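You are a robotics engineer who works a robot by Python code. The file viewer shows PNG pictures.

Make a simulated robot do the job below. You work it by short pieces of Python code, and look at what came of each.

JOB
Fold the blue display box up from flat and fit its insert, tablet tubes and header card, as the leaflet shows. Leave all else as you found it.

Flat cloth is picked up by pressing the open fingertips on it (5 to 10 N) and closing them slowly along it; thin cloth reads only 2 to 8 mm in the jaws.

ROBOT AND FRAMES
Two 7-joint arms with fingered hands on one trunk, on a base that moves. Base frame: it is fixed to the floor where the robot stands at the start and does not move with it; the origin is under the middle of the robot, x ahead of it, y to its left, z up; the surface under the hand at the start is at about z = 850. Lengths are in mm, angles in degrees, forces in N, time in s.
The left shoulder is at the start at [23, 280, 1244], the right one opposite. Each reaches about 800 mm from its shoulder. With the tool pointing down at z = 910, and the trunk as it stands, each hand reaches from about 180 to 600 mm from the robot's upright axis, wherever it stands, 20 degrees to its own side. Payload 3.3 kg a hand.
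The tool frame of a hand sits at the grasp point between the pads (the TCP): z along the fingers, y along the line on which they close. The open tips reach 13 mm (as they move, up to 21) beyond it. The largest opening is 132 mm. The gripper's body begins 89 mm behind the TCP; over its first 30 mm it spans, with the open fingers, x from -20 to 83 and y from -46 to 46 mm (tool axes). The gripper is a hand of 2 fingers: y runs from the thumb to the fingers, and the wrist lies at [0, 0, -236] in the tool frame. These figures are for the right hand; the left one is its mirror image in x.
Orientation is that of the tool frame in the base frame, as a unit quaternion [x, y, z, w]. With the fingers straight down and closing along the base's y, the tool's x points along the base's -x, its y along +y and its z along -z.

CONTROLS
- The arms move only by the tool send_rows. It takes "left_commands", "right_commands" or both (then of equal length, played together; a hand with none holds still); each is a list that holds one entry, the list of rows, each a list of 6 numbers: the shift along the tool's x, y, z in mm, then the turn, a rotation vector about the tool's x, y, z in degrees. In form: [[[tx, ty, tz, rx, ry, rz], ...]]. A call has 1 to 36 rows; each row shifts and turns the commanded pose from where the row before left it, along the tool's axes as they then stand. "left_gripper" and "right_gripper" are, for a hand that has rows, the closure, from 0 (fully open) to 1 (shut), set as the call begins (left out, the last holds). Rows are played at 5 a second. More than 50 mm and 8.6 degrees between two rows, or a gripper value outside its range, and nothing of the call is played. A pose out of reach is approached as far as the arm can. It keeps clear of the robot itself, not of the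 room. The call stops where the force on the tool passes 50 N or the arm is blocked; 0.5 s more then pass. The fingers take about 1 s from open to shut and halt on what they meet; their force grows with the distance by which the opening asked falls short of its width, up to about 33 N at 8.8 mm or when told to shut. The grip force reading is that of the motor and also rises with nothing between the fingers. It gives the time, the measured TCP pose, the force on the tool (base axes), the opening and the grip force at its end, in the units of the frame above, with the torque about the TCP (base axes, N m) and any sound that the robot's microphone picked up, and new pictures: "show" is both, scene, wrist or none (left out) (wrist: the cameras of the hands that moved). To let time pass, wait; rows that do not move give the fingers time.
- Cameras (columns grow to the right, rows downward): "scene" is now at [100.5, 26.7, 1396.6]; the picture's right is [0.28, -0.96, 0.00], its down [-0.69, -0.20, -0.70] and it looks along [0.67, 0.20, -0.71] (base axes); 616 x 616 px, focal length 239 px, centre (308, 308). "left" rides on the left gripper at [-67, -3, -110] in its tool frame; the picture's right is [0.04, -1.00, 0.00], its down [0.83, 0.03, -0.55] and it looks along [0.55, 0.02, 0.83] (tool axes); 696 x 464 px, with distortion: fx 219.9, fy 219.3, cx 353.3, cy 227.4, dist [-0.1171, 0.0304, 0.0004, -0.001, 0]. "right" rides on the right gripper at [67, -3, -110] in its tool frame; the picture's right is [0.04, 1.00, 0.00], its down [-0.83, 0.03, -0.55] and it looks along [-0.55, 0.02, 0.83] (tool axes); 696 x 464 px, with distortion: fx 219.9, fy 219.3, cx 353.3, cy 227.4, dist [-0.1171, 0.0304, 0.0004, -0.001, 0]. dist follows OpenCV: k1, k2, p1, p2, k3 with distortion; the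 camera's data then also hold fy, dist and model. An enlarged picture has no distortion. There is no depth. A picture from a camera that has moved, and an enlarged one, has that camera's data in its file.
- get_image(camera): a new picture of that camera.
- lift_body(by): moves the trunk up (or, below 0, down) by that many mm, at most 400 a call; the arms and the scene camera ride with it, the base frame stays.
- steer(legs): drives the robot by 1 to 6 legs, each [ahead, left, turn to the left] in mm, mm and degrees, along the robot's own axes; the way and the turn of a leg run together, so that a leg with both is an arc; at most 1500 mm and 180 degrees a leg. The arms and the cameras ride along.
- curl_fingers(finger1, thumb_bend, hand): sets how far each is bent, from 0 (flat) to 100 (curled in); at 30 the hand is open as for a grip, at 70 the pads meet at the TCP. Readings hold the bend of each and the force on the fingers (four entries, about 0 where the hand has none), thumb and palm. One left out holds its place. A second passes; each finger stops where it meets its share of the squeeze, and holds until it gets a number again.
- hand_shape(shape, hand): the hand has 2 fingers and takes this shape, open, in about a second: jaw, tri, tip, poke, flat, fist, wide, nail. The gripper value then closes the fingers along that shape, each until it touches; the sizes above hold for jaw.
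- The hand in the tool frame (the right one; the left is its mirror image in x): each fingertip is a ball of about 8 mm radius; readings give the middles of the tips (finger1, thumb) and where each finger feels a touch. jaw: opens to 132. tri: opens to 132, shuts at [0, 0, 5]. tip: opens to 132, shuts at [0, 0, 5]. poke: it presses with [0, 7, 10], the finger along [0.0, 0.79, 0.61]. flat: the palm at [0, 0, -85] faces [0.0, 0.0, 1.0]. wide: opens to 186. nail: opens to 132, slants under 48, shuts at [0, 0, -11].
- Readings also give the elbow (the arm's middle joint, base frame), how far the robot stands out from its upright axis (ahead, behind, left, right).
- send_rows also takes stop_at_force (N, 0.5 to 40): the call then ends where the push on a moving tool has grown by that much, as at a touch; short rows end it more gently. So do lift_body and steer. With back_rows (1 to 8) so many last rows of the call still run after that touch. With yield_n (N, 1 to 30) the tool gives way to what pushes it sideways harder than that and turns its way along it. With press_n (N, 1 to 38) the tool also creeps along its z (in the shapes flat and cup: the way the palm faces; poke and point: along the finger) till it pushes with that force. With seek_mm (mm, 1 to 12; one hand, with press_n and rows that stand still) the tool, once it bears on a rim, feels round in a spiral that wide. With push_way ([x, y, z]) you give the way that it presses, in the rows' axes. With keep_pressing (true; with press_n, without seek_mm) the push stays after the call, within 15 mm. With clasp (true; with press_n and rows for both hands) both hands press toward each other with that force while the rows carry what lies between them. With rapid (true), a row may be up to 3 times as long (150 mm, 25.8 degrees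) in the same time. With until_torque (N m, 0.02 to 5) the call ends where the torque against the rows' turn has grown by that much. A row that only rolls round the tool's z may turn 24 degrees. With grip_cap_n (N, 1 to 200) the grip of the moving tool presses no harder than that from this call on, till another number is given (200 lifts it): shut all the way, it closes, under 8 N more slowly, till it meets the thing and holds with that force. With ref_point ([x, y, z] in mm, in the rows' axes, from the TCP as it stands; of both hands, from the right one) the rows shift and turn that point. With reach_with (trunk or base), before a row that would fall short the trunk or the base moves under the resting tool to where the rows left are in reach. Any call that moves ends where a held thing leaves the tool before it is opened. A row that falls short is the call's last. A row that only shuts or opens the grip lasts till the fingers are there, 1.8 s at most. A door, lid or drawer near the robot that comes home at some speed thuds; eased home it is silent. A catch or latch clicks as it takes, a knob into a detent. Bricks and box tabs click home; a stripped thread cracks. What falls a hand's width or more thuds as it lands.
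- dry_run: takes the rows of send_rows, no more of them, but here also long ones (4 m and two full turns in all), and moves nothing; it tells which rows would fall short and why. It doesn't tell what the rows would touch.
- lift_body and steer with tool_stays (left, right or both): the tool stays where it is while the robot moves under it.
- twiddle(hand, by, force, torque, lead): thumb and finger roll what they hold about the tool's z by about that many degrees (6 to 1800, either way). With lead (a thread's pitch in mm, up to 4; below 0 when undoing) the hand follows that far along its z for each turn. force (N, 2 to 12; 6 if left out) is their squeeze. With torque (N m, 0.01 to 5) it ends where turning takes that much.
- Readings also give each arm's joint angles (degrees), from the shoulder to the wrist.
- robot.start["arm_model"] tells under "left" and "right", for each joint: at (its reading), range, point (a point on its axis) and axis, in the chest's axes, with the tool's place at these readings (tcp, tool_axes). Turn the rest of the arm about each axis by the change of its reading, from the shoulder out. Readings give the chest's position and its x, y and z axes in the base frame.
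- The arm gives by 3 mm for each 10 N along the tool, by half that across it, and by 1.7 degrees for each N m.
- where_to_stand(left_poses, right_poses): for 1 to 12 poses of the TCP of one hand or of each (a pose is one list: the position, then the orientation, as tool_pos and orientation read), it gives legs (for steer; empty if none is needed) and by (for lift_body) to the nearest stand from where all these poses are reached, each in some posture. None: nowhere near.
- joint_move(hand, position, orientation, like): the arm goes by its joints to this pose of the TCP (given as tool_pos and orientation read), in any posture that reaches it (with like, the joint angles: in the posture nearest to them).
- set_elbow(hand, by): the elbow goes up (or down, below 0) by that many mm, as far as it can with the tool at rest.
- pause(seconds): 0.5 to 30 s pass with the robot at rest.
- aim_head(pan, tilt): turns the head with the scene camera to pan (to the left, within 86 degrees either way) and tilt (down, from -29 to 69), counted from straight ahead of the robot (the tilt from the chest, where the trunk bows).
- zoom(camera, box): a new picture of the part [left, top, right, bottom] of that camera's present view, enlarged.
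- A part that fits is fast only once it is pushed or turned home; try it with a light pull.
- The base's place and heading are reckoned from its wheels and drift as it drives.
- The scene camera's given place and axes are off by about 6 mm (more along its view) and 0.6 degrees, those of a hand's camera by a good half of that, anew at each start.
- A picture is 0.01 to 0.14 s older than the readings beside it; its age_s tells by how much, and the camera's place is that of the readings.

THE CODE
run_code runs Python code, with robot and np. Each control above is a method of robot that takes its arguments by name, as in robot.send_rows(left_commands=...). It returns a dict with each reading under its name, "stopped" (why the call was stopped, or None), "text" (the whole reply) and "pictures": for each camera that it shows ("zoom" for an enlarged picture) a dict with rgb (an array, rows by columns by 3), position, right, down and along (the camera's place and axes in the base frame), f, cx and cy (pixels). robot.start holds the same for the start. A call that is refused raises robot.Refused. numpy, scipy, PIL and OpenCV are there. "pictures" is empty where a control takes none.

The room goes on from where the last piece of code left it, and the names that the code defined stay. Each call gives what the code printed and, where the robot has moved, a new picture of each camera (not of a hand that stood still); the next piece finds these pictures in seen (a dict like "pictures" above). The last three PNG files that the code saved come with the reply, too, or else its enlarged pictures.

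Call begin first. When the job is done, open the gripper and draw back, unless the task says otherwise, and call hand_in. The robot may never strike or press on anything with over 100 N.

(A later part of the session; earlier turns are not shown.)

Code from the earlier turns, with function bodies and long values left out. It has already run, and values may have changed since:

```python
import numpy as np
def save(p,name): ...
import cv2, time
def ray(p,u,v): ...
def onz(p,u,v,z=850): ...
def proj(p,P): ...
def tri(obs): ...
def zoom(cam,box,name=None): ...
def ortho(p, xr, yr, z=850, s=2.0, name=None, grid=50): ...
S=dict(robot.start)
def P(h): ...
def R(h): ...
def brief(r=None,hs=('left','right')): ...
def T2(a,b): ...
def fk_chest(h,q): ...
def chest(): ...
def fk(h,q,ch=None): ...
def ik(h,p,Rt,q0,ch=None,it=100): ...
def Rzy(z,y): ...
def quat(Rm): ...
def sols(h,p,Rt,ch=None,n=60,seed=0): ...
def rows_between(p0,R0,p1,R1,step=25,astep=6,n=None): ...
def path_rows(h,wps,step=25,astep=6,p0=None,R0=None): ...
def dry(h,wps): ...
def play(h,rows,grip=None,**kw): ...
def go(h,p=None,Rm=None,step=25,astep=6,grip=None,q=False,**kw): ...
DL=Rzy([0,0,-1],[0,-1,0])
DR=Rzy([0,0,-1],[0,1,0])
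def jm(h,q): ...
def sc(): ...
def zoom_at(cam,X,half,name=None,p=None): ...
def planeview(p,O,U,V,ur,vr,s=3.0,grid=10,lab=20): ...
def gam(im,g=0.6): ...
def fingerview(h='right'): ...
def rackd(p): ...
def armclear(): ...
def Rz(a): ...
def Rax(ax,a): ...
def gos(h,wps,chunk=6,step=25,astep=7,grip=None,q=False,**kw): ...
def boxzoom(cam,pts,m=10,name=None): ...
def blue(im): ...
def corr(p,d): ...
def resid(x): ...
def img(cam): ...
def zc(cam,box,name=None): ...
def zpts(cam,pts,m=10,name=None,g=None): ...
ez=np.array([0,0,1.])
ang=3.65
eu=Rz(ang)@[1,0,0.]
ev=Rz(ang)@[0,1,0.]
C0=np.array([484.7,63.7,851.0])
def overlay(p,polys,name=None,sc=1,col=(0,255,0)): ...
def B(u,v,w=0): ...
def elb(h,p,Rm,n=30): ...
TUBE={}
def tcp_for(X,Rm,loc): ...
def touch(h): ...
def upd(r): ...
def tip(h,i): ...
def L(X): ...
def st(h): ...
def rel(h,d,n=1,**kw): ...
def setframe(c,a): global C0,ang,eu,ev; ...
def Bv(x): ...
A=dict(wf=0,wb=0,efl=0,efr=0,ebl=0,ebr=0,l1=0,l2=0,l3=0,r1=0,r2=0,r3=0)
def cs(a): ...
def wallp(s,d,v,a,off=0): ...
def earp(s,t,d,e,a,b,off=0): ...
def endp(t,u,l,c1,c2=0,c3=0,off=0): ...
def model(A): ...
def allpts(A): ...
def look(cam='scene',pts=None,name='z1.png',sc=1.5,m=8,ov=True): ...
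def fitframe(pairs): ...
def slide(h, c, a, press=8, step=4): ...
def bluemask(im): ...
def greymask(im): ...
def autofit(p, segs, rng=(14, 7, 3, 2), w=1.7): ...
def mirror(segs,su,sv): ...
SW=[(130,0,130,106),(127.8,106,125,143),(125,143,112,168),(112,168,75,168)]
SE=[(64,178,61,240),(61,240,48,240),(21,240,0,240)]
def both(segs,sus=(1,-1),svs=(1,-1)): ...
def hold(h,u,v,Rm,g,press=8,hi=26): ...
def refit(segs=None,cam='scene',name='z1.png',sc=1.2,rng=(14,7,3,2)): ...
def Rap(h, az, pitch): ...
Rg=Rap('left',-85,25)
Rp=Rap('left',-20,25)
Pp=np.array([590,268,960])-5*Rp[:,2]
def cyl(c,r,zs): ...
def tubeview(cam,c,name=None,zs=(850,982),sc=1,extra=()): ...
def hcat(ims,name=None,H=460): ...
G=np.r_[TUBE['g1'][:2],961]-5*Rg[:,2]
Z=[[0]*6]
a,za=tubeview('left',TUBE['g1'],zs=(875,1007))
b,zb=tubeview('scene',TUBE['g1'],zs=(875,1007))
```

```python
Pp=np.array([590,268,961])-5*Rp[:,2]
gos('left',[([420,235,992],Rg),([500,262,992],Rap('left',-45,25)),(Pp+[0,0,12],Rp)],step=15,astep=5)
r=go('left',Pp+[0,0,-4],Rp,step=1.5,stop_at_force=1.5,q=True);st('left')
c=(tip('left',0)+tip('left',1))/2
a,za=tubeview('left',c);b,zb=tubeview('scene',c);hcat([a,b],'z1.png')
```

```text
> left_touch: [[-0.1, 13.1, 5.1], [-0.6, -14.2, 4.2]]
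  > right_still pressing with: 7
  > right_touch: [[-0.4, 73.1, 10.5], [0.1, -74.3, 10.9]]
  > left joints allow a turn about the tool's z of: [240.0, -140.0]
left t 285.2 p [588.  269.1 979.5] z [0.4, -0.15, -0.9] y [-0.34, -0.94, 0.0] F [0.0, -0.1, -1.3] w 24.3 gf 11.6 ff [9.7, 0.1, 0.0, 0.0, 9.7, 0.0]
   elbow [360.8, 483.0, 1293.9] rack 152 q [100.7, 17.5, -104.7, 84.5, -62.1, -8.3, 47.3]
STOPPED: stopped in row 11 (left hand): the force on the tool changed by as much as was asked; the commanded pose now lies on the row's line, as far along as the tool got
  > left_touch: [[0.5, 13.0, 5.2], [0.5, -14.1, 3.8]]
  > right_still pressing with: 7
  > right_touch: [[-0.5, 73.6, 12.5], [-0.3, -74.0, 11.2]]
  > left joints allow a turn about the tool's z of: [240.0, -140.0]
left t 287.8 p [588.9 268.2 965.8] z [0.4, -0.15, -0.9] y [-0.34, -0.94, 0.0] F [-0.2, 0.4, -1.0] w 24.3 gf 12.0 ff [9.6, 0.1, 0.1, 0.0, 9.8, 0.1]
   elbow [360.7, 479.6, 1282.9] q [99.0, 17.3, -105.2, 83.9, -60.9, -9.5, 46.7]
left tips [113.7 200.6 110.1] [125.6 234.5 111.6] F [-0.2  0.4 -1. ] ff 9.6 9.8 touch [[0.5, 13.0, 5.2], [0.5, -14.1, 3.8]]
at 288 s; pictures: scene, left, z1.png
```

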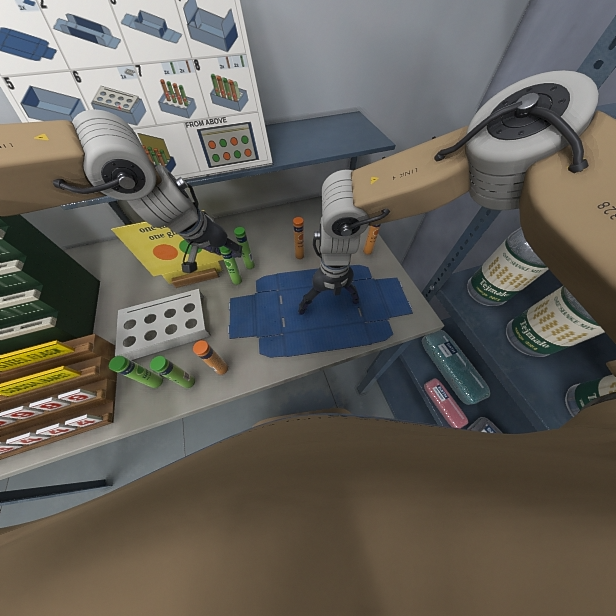

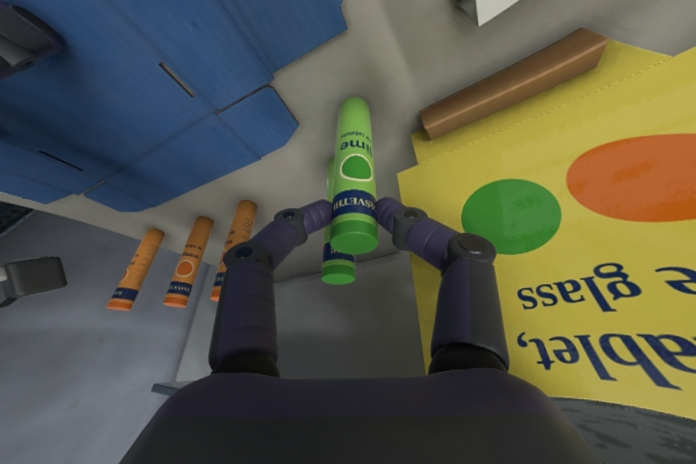

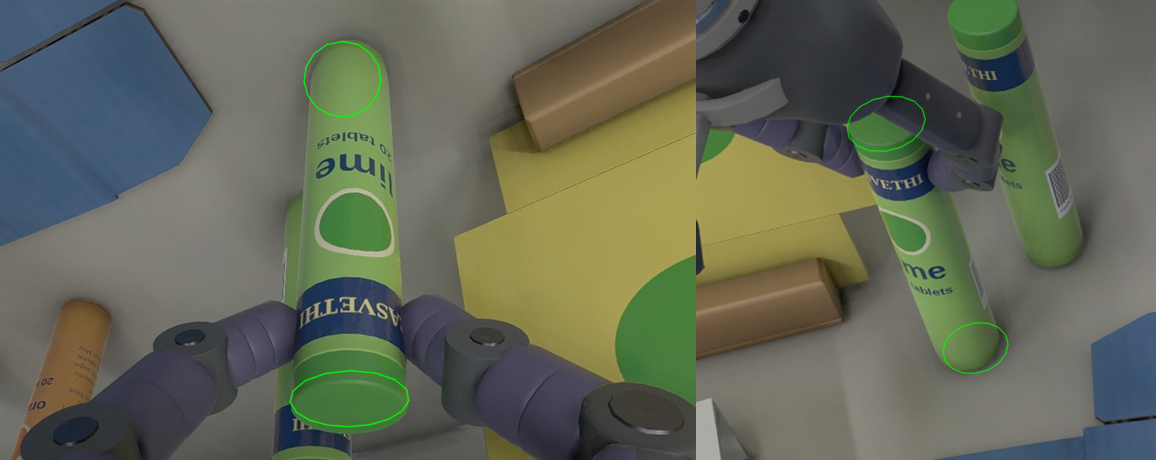

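```python
r=rel('left',[0,0,-0.7],1);r=upd(robot.pause(seconds=0.6));print(S['left_mean force'])
r=play('left',Z*4,0.66);print(S['left_grip_width'])
go('left',P('left')-Rp[:,2]*40+[0,0,15],step=8,q=True)
TUBE['g1']=np.array([590.5,268,982.6])
gos('left',[([450,270,1060],Rzy(-ez,[-1,0,0]))],q=True)
go('right',P('right')+[0,0,14],q=True)
hold('right',45,-5,Rzy(-ez,-ev),0.0,press=7)
c0=C0.copy();p0=P('right')
r=play('right',rows_between(P('right'),R('right'),P('right')+[-90,-22,0],Rz(3)@R('right'),6)+Z*2,press_n=6,keep_pressing=True);brief(r,['right']);print(armclear())
setframe(c0+(P('right')-p0)*0.55,ang+1)
z=refit(rng=(25,14,7,3,2))
```

```text
[0.01, 0.24, 0.75]
45.9
right tips [ 46.6 -80.7   8.6] [47.  68.4 10. ] F [ 1.  -0.9  7.6] ff 3.7 3.9 touch [[0.3, 74.4, 11.2], [-0.4, -74.8, 11.0]]
rack 196.35049999999998
  > left_mean force: [-0.15, -0.11, -0.17]
  > right_mean force: [2.28, 0.39, 5.23]
  > right_still pressing with: 6
  > right_touch: [[-0.3, 74.1, 12.2], [0.0, -74.1, 12.0]]
  > right joints allow a turn about the tool's z of: [280.0, -90.0]
right t 305.3 p [428.9  23.3 864.2] z [0.01, 0.0, -1.0] y [0.06, -1.0, -0.0] F [1.9, 0.8, 4.6] w 131.4 gf 0.0 ff [3.1, 0.0, 0.1, 0.2, 2.3, 0.0]
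134.937
fit [424.9  36.4 851. ] 3.77 n 220 med res 0.18
at 305 s; pictures: scene, right, left, z1.png
```

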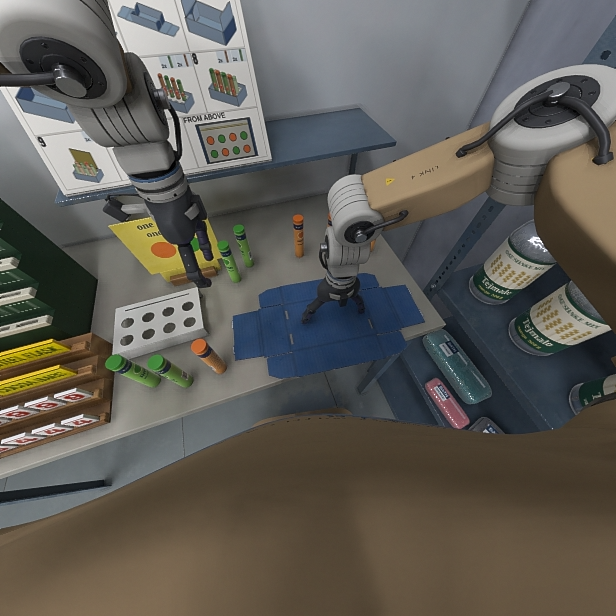

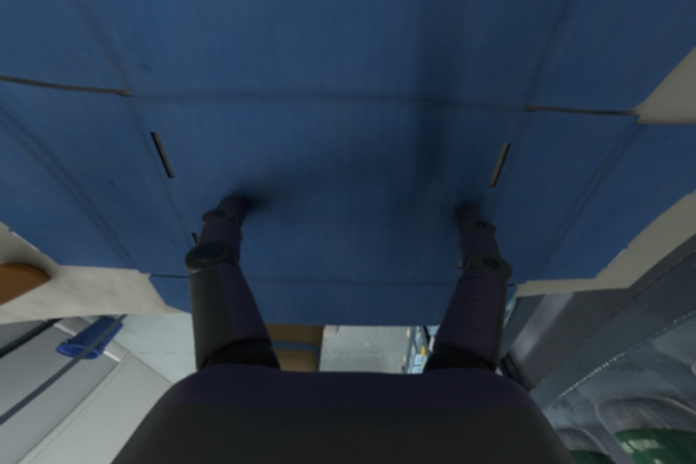

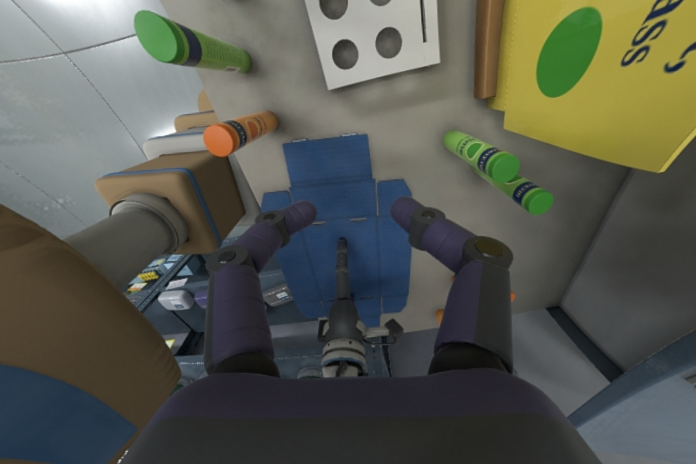

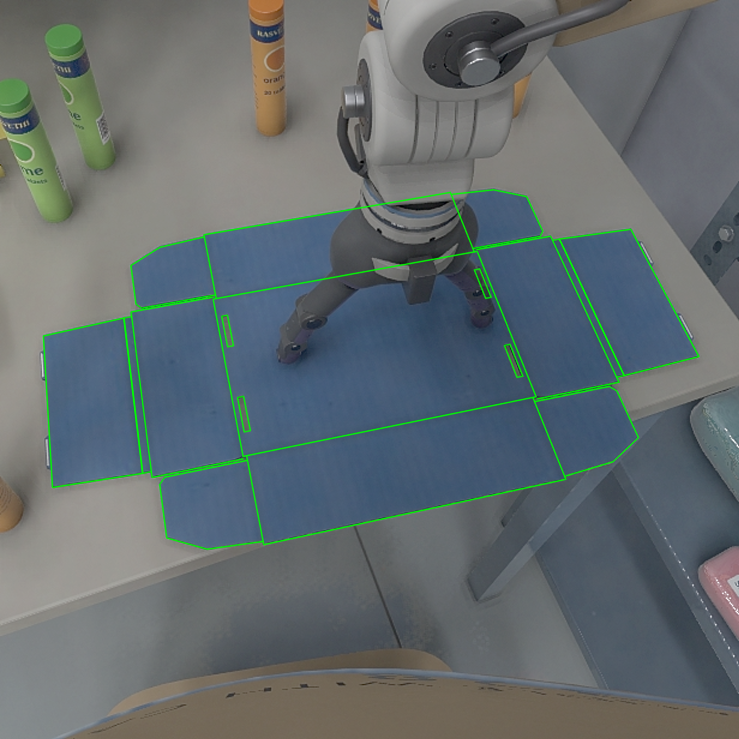

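```python
print([onz(z,u/1.2,v/1.2,850) for u,v in((20,612),(150,568),(700,399),(640,417))])
c0=C0.copy();p0=P('right')
r=play('right',rows_between(P('right'),R('right'),P('right')+[-22,4,0],Rz(3)@R('right'),6)+Z*2,press_n=6)
setframe(c0+(P('right')-p0)*0.55,ang+1)
go('right',P('right')+[0,0,20],q=True)
r=upd(robot.steer(legs=[[-40,-12,0]]));print(S['robot x, y, heading'])
z=refit()
upd(robot.hand_shape(shape='nail',hand='left'));play('left',Z*6,0.7,grip_cap_n=200)
r=upd(robot.curl_fingers(thumb_bend=100,hand='left'));upd(robot.pause(seconds=1));print(S['left_fingertips'],S['left_bend'],S['left_shape'])
save(fingerview('left'),'z2.png')
```

```text
[array([268.9, 291.6, 850. ]), array([284.2, 208.5, 850. ]), array([ 346.7, -195.3,  850. ]), array([ 339.5, -146.7,  850. ])]
[13.7, 131.1, -0.1]
fit [415.4  37.6 851. ] 4.8 n 219 med res 0.18
[[-0.2, 27.7, -11.3], [0.1, 28.0, -35.5]] [62.0, 100.0] fingers
at 316 s; pictures: scene, right, left, z1.png, z2.png
```

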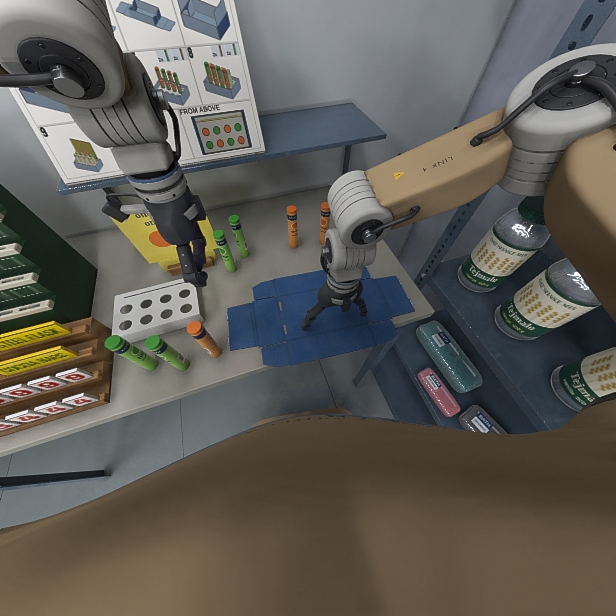

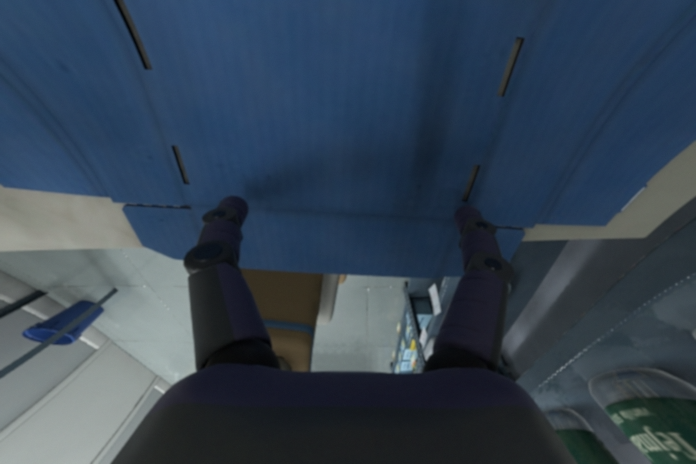

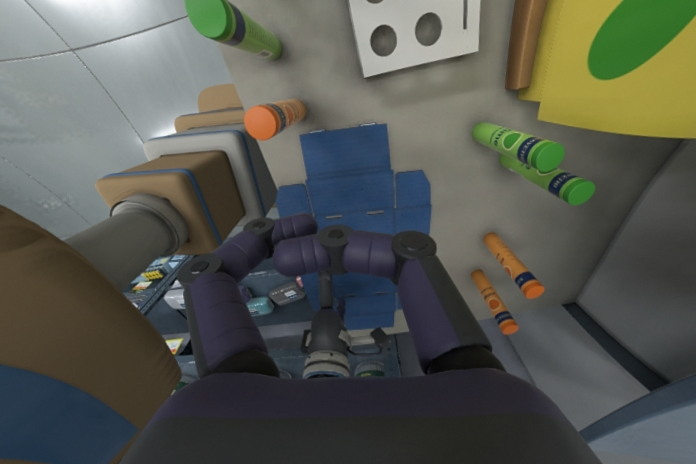

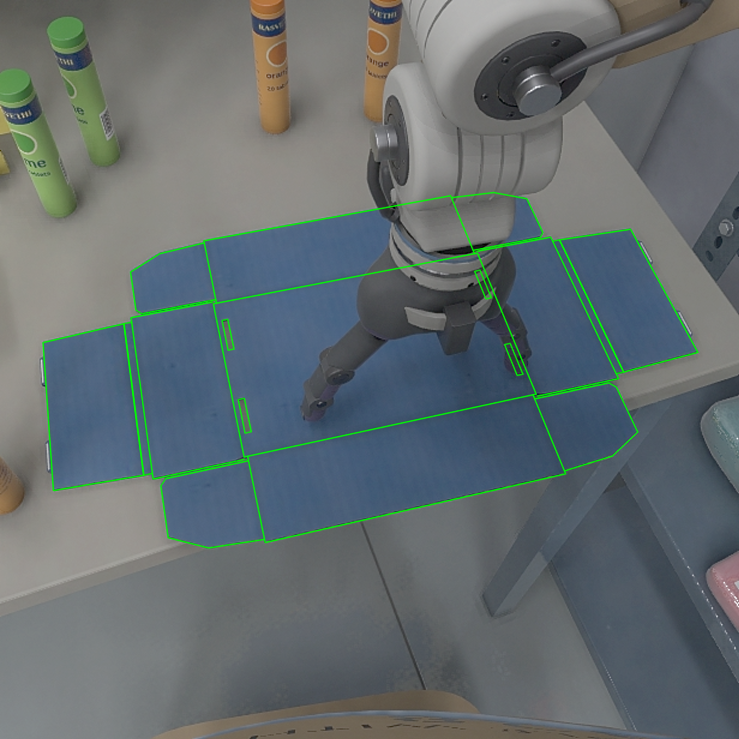

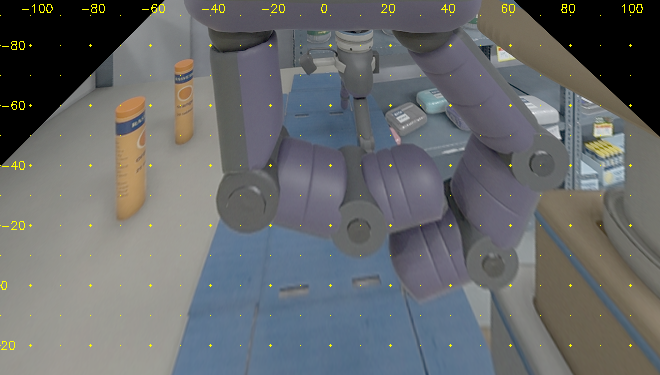

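```python
r=upd(robot.curl_fingers(thumb_bend=0,hand='left'));upd(robot.pause(seconds=1.5));print(S['left_fingertips'],S['left_bend'])
go('right',B(22,-50,40),Rzy(-ez,-ev),grip=0.65,q=True)
hold('right',22,-50,Rzy(-ez,-ev),0.65,press=14)
RH=Rzy(-ez+0.18*eu,-eu);FT=np.array(S['left_fingertips'][0]);FT[0]=0
def hk(X,Rm=None): 
    Rm=RH if Rm is None else Rm
    return (tcp_for(X,Rm,FT),Rm)
V=88
wps=[hk(B(-100,V+20,160)),hk(B(-144,V,40)),hk(B(-144,V,-11)),hk(B(-122,V,-11))]+[hk(Bv(wallp(-1,50,V,a,-9))) for a in(45,90,130)]
dry('left',wps)
```

```text
[[-0.2, 27.7, -11.3], [0.4, -100.1, -11.6]] [62.0, 24.0]
right tips [ 20.2 -80.6  10.8] [ 20.4 -18.4  10.9] F [-0.7 -0.5 13.8] ff 9.9 3.9 touch [[-1.7, 30.7, 14.0], [-2.8, -35.7, 14.3]]
rack 127.7025
left hand would fall short: row 2, 3 (row 2: the arm would meet the robot's body; short by 42.0 mm and 0.0 degrees; another posture of the arm reaches the last pose; with reach_with the robot looks for a place from which the rows are in reach)
left fingertips at the last pose, as now bent (base frame): [[367.0, 123.0, 895.0], [492.0, 133.0, 917.0]]
at 325 s; pictures: scene, right, left
```

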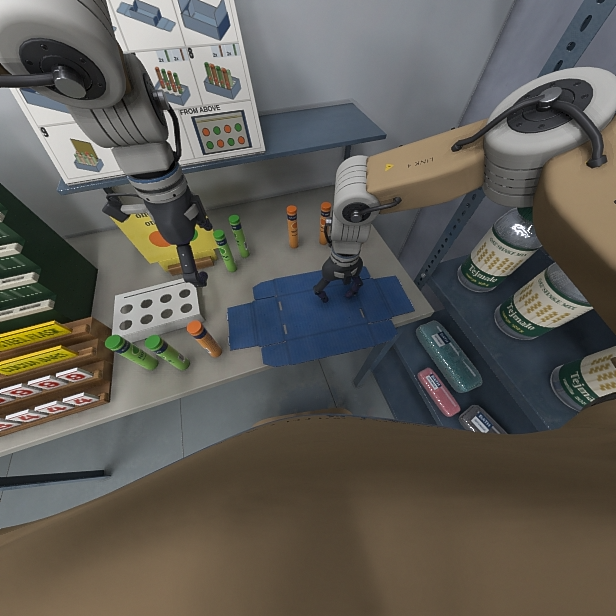

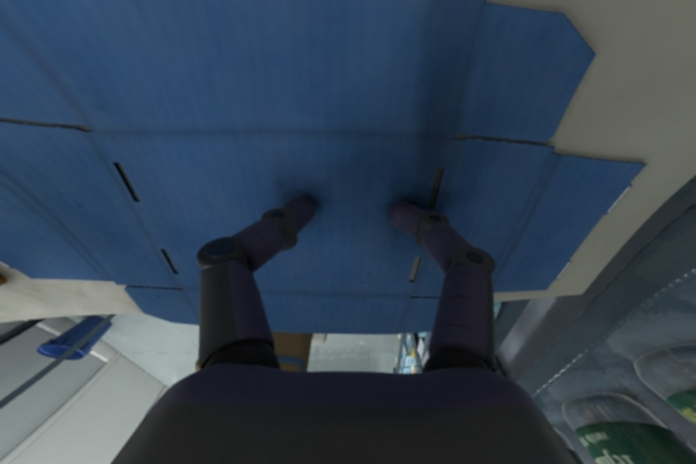

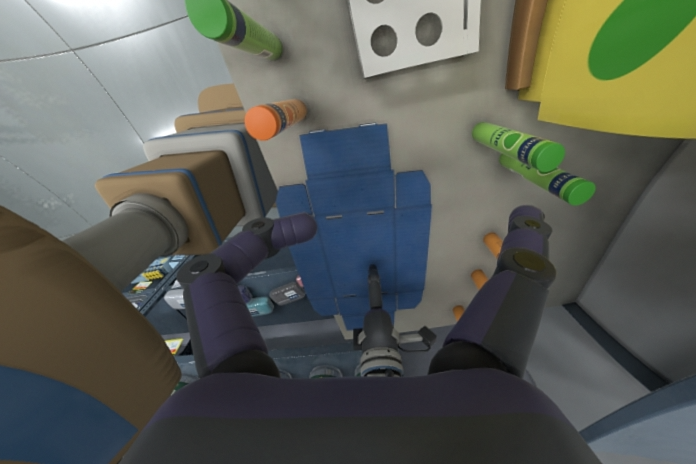

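```python
for tl,V in((0.25,80),(0.35,70)):
    RH=Rzy(-ez+0.19*eu-tl*ev,-eu)
    wps=[hk(B(-100,V+20,160)),hk(B(-144,V,40)),hk(B(-144,V,-11)),hk(B(-122,V,-11))]+[hk(Bv(wallp(-1,50,V,a,-9))) for a in(45,90,130)]
    dry('left',wps)
    p,Rm=wps[3];print(L(p+Rm@[0,-100,-11.6]),p+Rm@[-83,0,-110])
```

```text
every row is in reach
left fingertips at the last pose, as now bent (base frame): [[368.0, 115.0, 895.0], [492.0, 130.0, 917.0]]
[ 3.5 85.7 11.7] [287.7 212.8 918.9]
every row is in reach
left fingertips at the last pose, as now bent (base frame): [[368.0, 105.0, 895.0], [493.0, 122.0, 916.0]]
[ 3.6 77.5 10.6] [288.4 209.6 908.9]
at 325 s; pictures: scene
```

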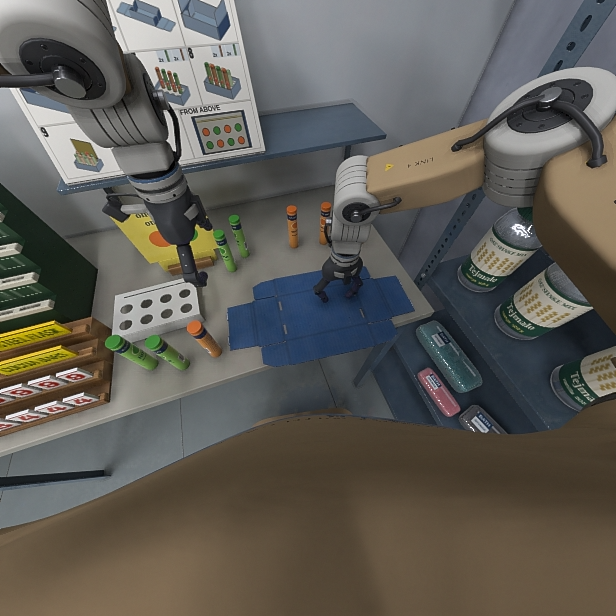

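```python
V=74;RH=Rzy(-ez+0.22*eu-0.3*ev,-eu)
gos('left',[([380,200,1060],RH),hk(B(-100,V,170)),hk(B(-145,V,40))],step=18,q=True)
gos('left',[hk(B(-145,V,-10.5))],step=6,stop_at_force=3);st('left')
gos('left',[hk(B(-122,V,-10.5))],step=4,stop_at_force=2,q=True);st('left')
z=zc('left',[200,130,500,330]);save(gam(z['rgb']),'z1.png')
```

```text
> right_still pressing with: 14
  > right_touch: [[-2.3, 30.8, 14.7], [-3.9, -34.6, 14.0]]
  > left joints allow a turn about the tool's z of: [60.0, -160.0]
left t 332.4 p [295.5  99.  834.1] z [0.23, -0.26, -0.94] y [-0.97, -0.14, -0.2] F [0.2, 0.0, -0.1] w 112.4 gf 0.1 ff [0.0, 0.0, 0.1, 0.0, 0.0, 0.1]
   elbow [317.5, 330.0, 1222.1] rack 129 q [88.7, -10.8, -119.6, 106.6, -53.4, -28.9, 28.9]
left tips [-143.8   73.   -11.9] [-18.7  80.   12.4] F [ 0.2 -0.  -0.1] ff 0.0 0.0 touch None
left tips [-122.2   73.6   -9.4] [ 2.9 80.6 14.7] F [ 0.2 -0.1 -0.4] ff 0.2 0.0 touch None
at 334 s; pictures: scene, left, z1.png
```

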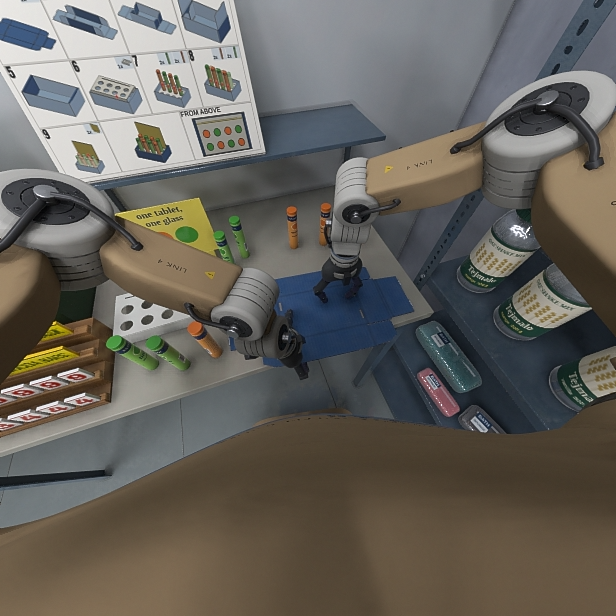

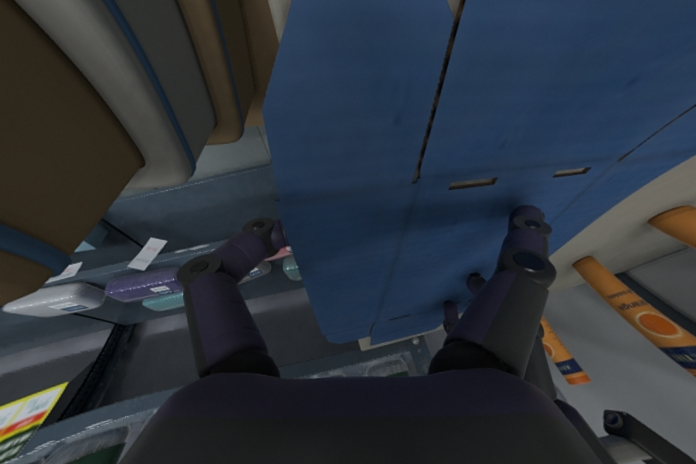

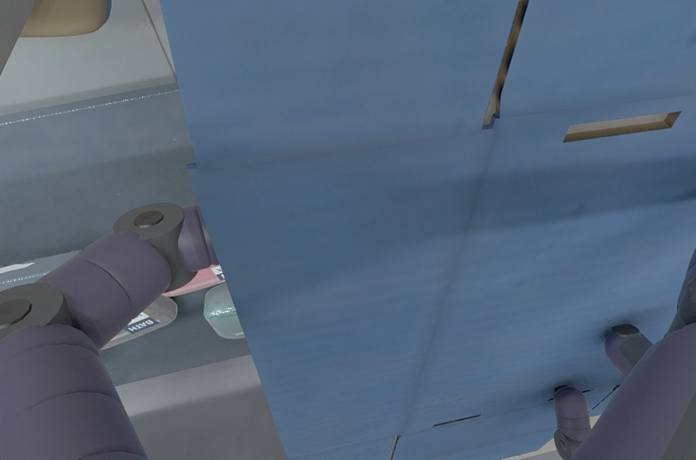

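```python
def arc(h,fn,angs,Rm,log=True,lim=8,**kw):
    for a in angs:
        r=play(h,path_rows(h,[(tcp_for(Bv(fn(a)),Rm,FT),Rm)],5),**kw)
        if log: print(a,end=' ');st(h)
        if r['stopped'] or np.linalg.norm(S[h+'_force'])>lim: print('halt',r['stopped']);return False
    return True
fw=lambda a: wallp(-1,np.interp(a,[0,40],[55,49]),V,a,-9)
arc('left',fw,[10,20,30,45,60],RH)
A['wf']=60
a=look('left',[B(-130,-106,0),B(-130,130,60),B(0,130,0),B(0,-100,60)],name=None,sc=1)
im1=overlay(a,model(A))
arc('left',fw,[50,40,30,20],RH)
A['wf']=35
a=look('left',[B(-130,-106,0),B(-130,130,60),B(0,130,0),B(0,-100,60)],name=None,sc=1)
hcat([im1,overlay(a,model(A))],'z1.png')
```

```text
10 left tips [-119.5   73.    -1. ] [ 6.  80.8 24.9] F [ 0.3  0.8 -2.6] ff 2.4 0.0 touch [[1.2, 33.7, -18.8], None]
20 left tips [-120.9   75.3    6.8] [ 5.4 84.6 34.1] F [ 0.5  0.3 -4.4] ff 3.7 0.1 touch [[1.3, 30.5, -16.4], None]
30 left tips [-119.5   72.9   16.5] [ 9.5 81.  43.3] F [-2.2  2.6 -4.5] ff 4.7 0.0 touch [[2.3, 29.4, -13.9], None]
45 left tips [-113.6   72.4   25.8] [15.3 80.9 51.8] F [-3.9  3.3 -3.5] ff 5.1 0.0 touch [[0.7, 29.4, -13.5], None]
60 left tips [-104.6   74.6   37.1] [24.4 83.2 62.6] F [-4.9  4.7 -4.4] ff 5.5 0.0 touch [[0.6, 29.7, -12.0], None]
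halt None
50 left tips [-107.9   72.4   30.4] [19.5 80.8 55.8] F [-1.7  1.8 -3.5] ff 3.9 0.0 touch [[1.0, 28.2, -13.0], None]
40 left tips [-112.7   72.2   23.4] [13.5 80.9 49.1] F [ 0.   1.6 -3.2] ff 3.2 0.1 touch [[1.2, 25.9, -14.7], None]
30 left tips [-117.    72.5   18.2] [ 7.  81.2 43.2] F [-0.  -0.3 -1.4] ff 1.6 0.1 touch [[2.3, 25.1, -15.5], None]
20 left tips [-119.3   73.4    9.3] [ 4.9 80.9 31.6] F [ 0.2 -0.5  0.3] ff 0.2 0.0 touch None
at 343 s; pictures: scene, left, z1.png
```

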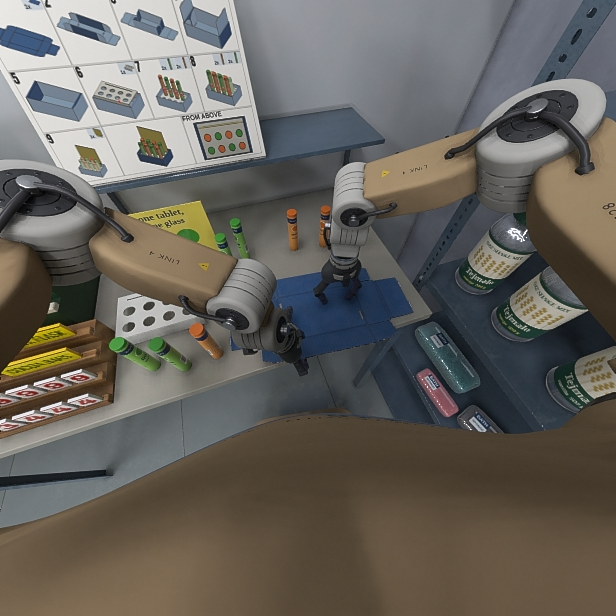

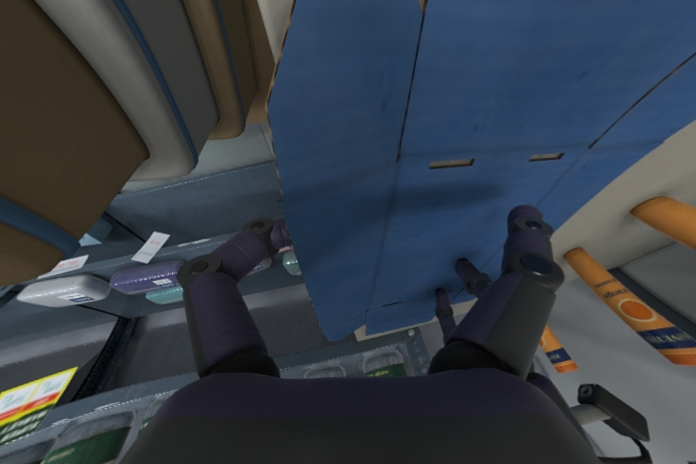

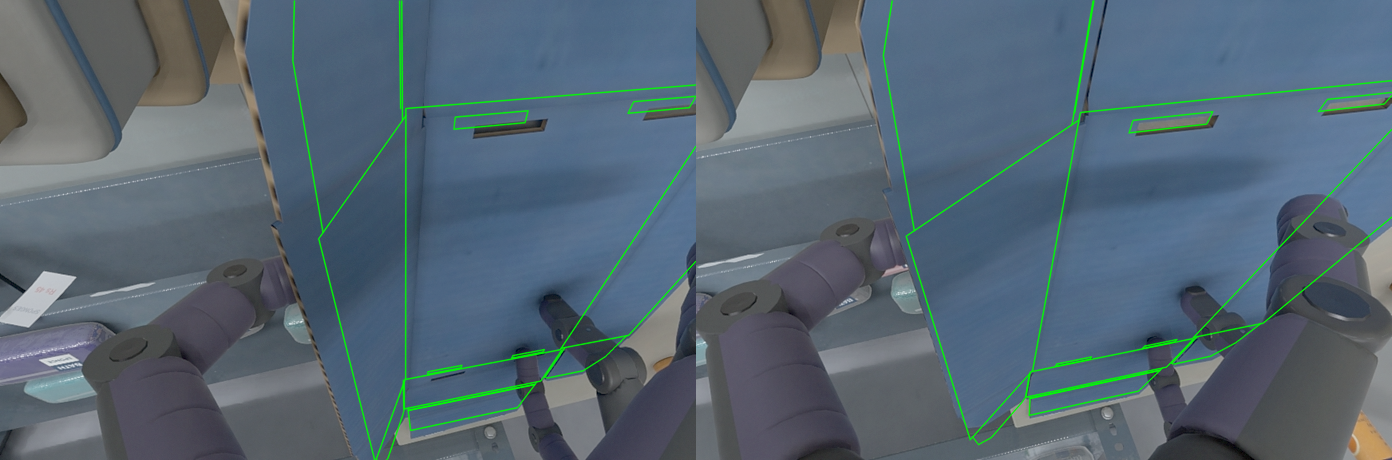

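```python
go('right',P('right')+[0,0,14],q=True)
hold('right',-12,-22,Rzy(-ez,-ev),0.12,press=24)
r=play('right',Z*5,press_n=24,keep_pressing=True);st('right')
SB=both(SW,sus=(1,))+both(SE)
A['wf']=22
z=refit(SB)
```

```text
right tips [-11.7 -87.6   9. ] [-12.4  45.6   9.3] F [-3.8 -1.4 24.7] ff 11.7 12.6 touch [[-1.8, 72.6, 12.7], [-0.9, -72.1, 11.3]]
rack 138.74800000000002
right tips [-11.7 -87.7   9.1] [-12.4  45.5   9.4] F [-3.2 -0.8 22.7] ff 12.1 10.2 touch [[-0.8, 72.7, 12.7], [-0.6, -72.1, 11.6]]
fit [418.   36.5 851. ] 4.42 n 97 med res 0.18
at 350 s; pictures: scene, right, z1.png
```

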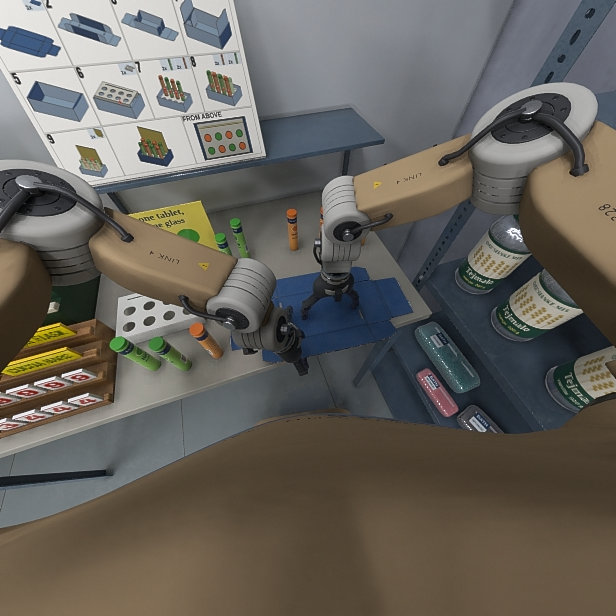

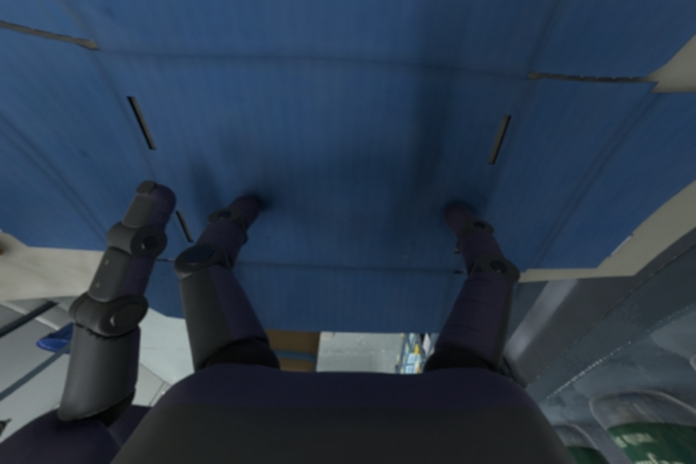

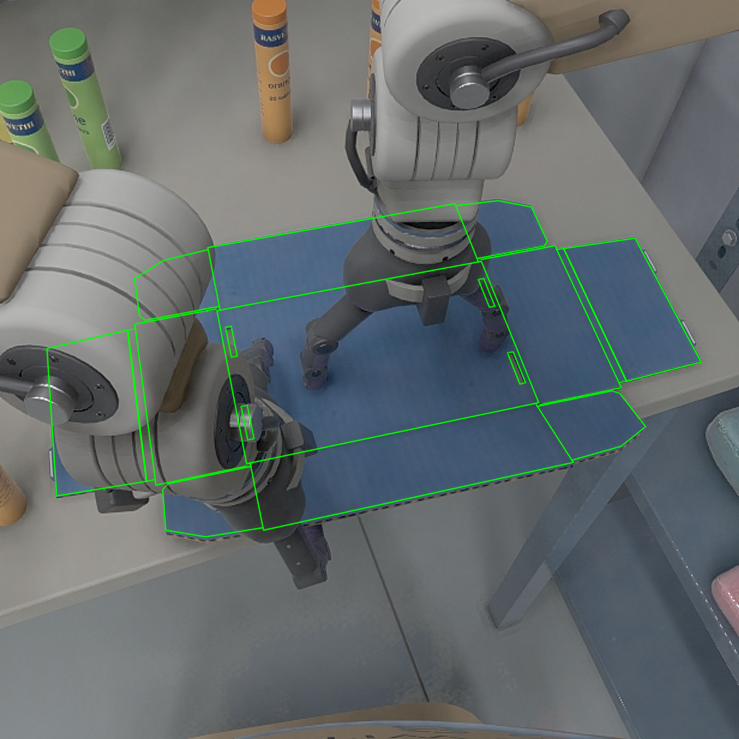

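```python
V=82
def wallang(h,i,s):
    t=L(tip(h,i));x=s*t[0]-66.5;y=t[2]-1;r=np.hypot(x,y)
    return np.degrees(np.arctan2(y,x)+np.arcsin(9/r))
fw=lambda a: wallp(-1,np.interp(a,[0,40],[55,50]),V,a,-9)
arc('left',fw,[14],RH)
for a in (30,45,60,75,90,105,118):
    ok=arc('left',fw,[a],RH,lim=11);print('   wall',round(wallang('left',0,-1)),'holder F',S['right_force'])
    if not ok:break
A['wf']=wallang('left',0,-1)
a=look('left',[B(-130,-106,0),B(-130,130,60),B(0,130,0),B(0,-100,60)],name='z1.png',sc=1.2)
```

```text
14 left tips [-122.1   82.1    5.4] [ 1.9 90.4 28.6] F [ 0.1 -0.3 -0.7] ff 0.0 0.1 touch None
30 left tips [-118.2   81.    15.1] [ 7.2 89.6 40.3] F [-0.4  0.  -1.6] ff 2.4 0.0 touch [[1.9, 26.3, -14.9], None]
   wall 25 holder F [-2.8, -2.6, 24.1]
45 left tips [-108.7   80.9   27.4] [17.1 90.3 55. ] F [-1.9  0.5 -6.2] ff 4.7 0.1 touch [[0.9, 27.3, -12.9], None]
   wall 42 holder F [-3.2, -0.8, 24.2]
60 left tips [-105.    81.4   36.7] [22.3 91.2 62.2] F [-0.9  1.1 -5.6] ff 5.2 0.1 touch [[0.8, 27.8, -11.2], None]
   wall 53 holder F [-2.3, -2.3, 24.6]
75 left tips [-92.6  80.5  43.9] [35.7 88.9 69. ] F [-2.5  1.8 -4. ] ff 4.6 0.0 touch [[0.3, 27.5, -9.7], None]
   wall 69 holder F [-1.9, -2.4, 24.5]
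90 left tips [-80.5  79.8  50.6] [47.7 90.2 75.4] F [-4.4  1.4 -4. ] ff 4.2 0.0 touch [[-0.4, 28.2, -8.3], None]
   wall 84 holder F [0.0, -1.8, 24.7]
105 left tips [-67.7  79.   51.6] [59.7 88.8 76.3] F [-3.4  0.5  0.6] ff 4.2 0.1 touch [[0.4, 28.0, -7.9], None]
   wall 99 holder F [-0.7, -2.1, 23.8]
118 left tips [-58.1  80.2  47.2] [71.3 89.3 72.5] F [-4.7 -1.5  1. ] ff 5.0 0.0 touch [[-4.7, 31.2, -0.9], None]
   wall 111 holder F [-1.0, -2.4, 24.4]
at 359 s; pictures: scene, left, z1.png
```

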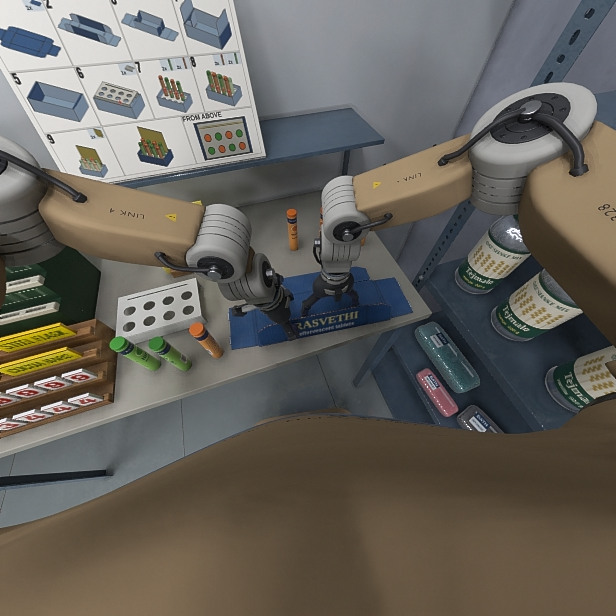

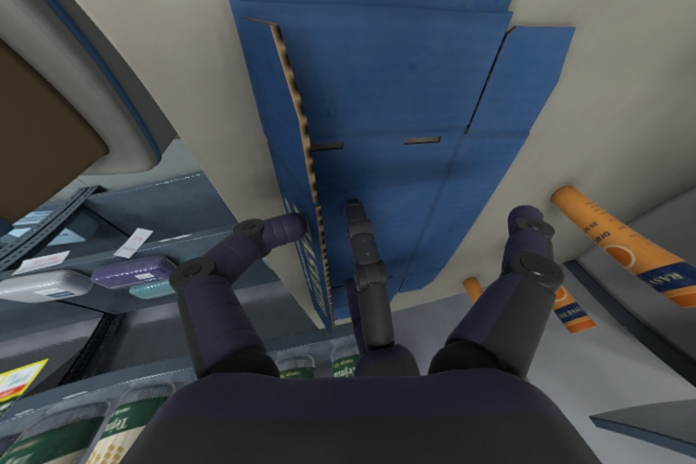

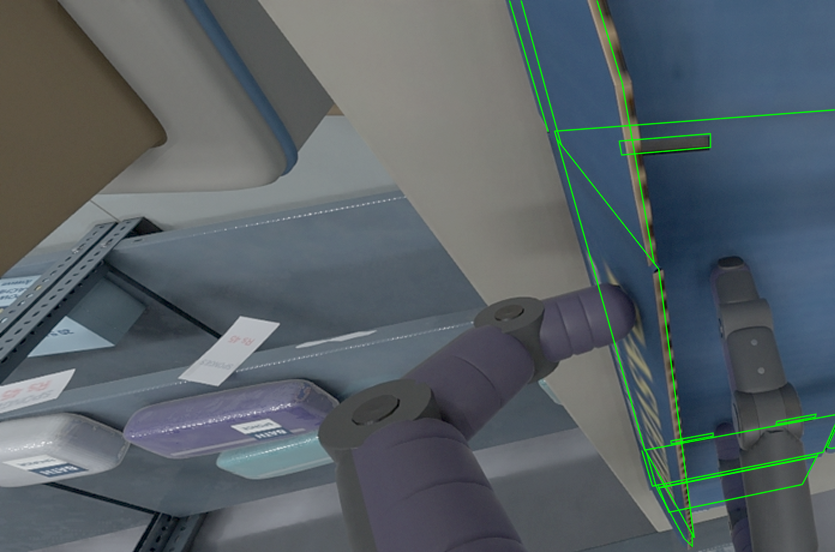

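```python
for a in (105,95,88,80,72):
    ok=arc('left',fw,[a],RH,lim=11);print('   wall',round(wallang('left',0,-1)))
    if not touch('left'):break
def fitang(p,key,fn,uv):
    best=min(np.arange(-10,200,0.25),key=lambda a:np.linalg.norm(proj(p,Bv(fn(a)))-uv))
    print(key,best,'res',np.linalg.norm(proj(p,Bv(fn(best)))-uv).round(1));A[key]=best
A['wf']=85
a=look('left',[B(-130,-106,0),B(-130,130,60),B(0,130,0),B(0,-100,60)],name='z1.png',sc=1)
```

```text
105 left tips [-65.6  84.   50.1] [61.8 91.8 75. ] F [-1.9 -0.9 -0.2] ff 2.4 0.0 touch [[-3.8, 27.7, -4.0], None]
   wall 102
95 left tips [-73.2  83.3  49.3] [52.  90.5 72.7] F [-1.3 -0.7  0.5] ff 1.4 0.0 touch [[0.6, 23.2, -9.1], None]
   wall 93
88 left tips [-79.4  80.9  52.2] [45.7 89.4 75.6] F [-0.9 -0.5  0.1] ff 0.9 0.0 touch [[0.1, 22.5, -9.4], None]
   wall 86
80 left tips [-84.1  82.4  47.5] [39.6 91.5 70.6] F [-0.6  0.2  0.7] ff 0.4 0.0 touch [[0.2, 20.8, -11.7], None]
   wall 80
72 left tips [-88.6  82.2  45.2] [33.7 91.  69.4] F [-0.5 -0.6 -0.1] ff 0.0 0.0 touch None
   wall 74
at 363 s; pictures: scene, left, z1.png
```

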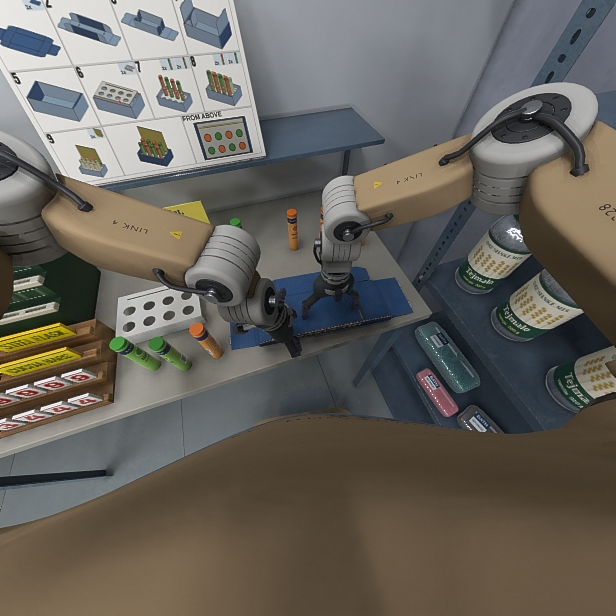

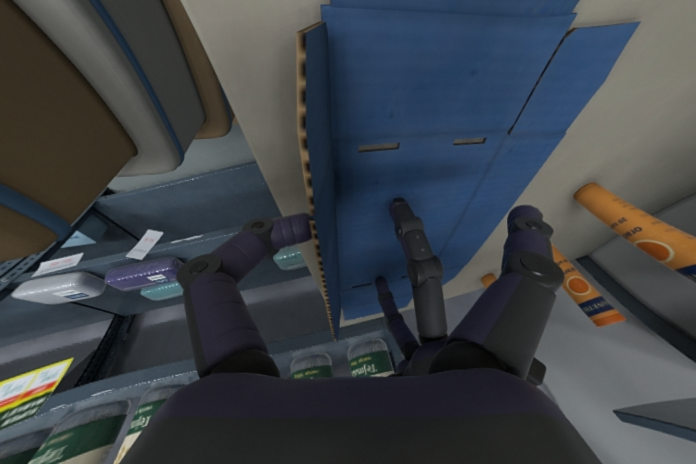

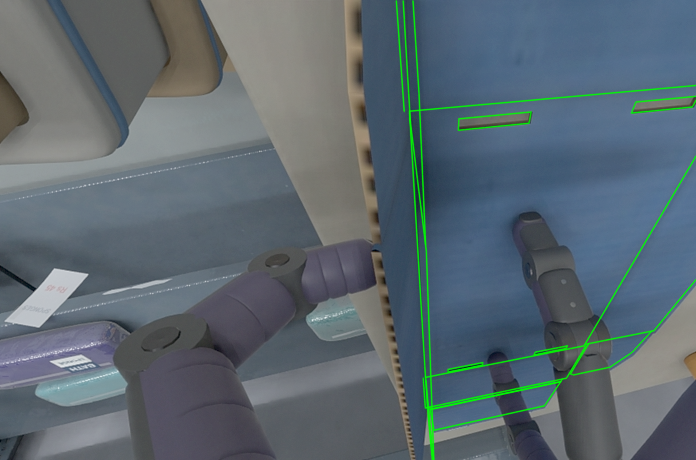

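```python
wc=lambda a: wallp(-1,63.5,106,a)
fitang(a,'wf',wc,(375,248))
go('left',P('left')-eu*8,q=True)
a1=zpts('left',[Bv(wc(60)),Bv(wc(95)),Bv(wc(75))+[0,15,0]],10,g=0.6);im1=overlay(a1,model(A))
upd(robot.pause(seconds=15))
a2=zpts('left',[Bv(wc(60)),Bv(wc(95)),Bv(wc(75))+[0,15,0]],10,g=0.6);im2=overlay(a2,model(A))
hcat([im1,im2],'z1.png',H=400)
```

```text
wf 73.75 res 3.3
at 379 s; pictures: scene, left, z1.png
```

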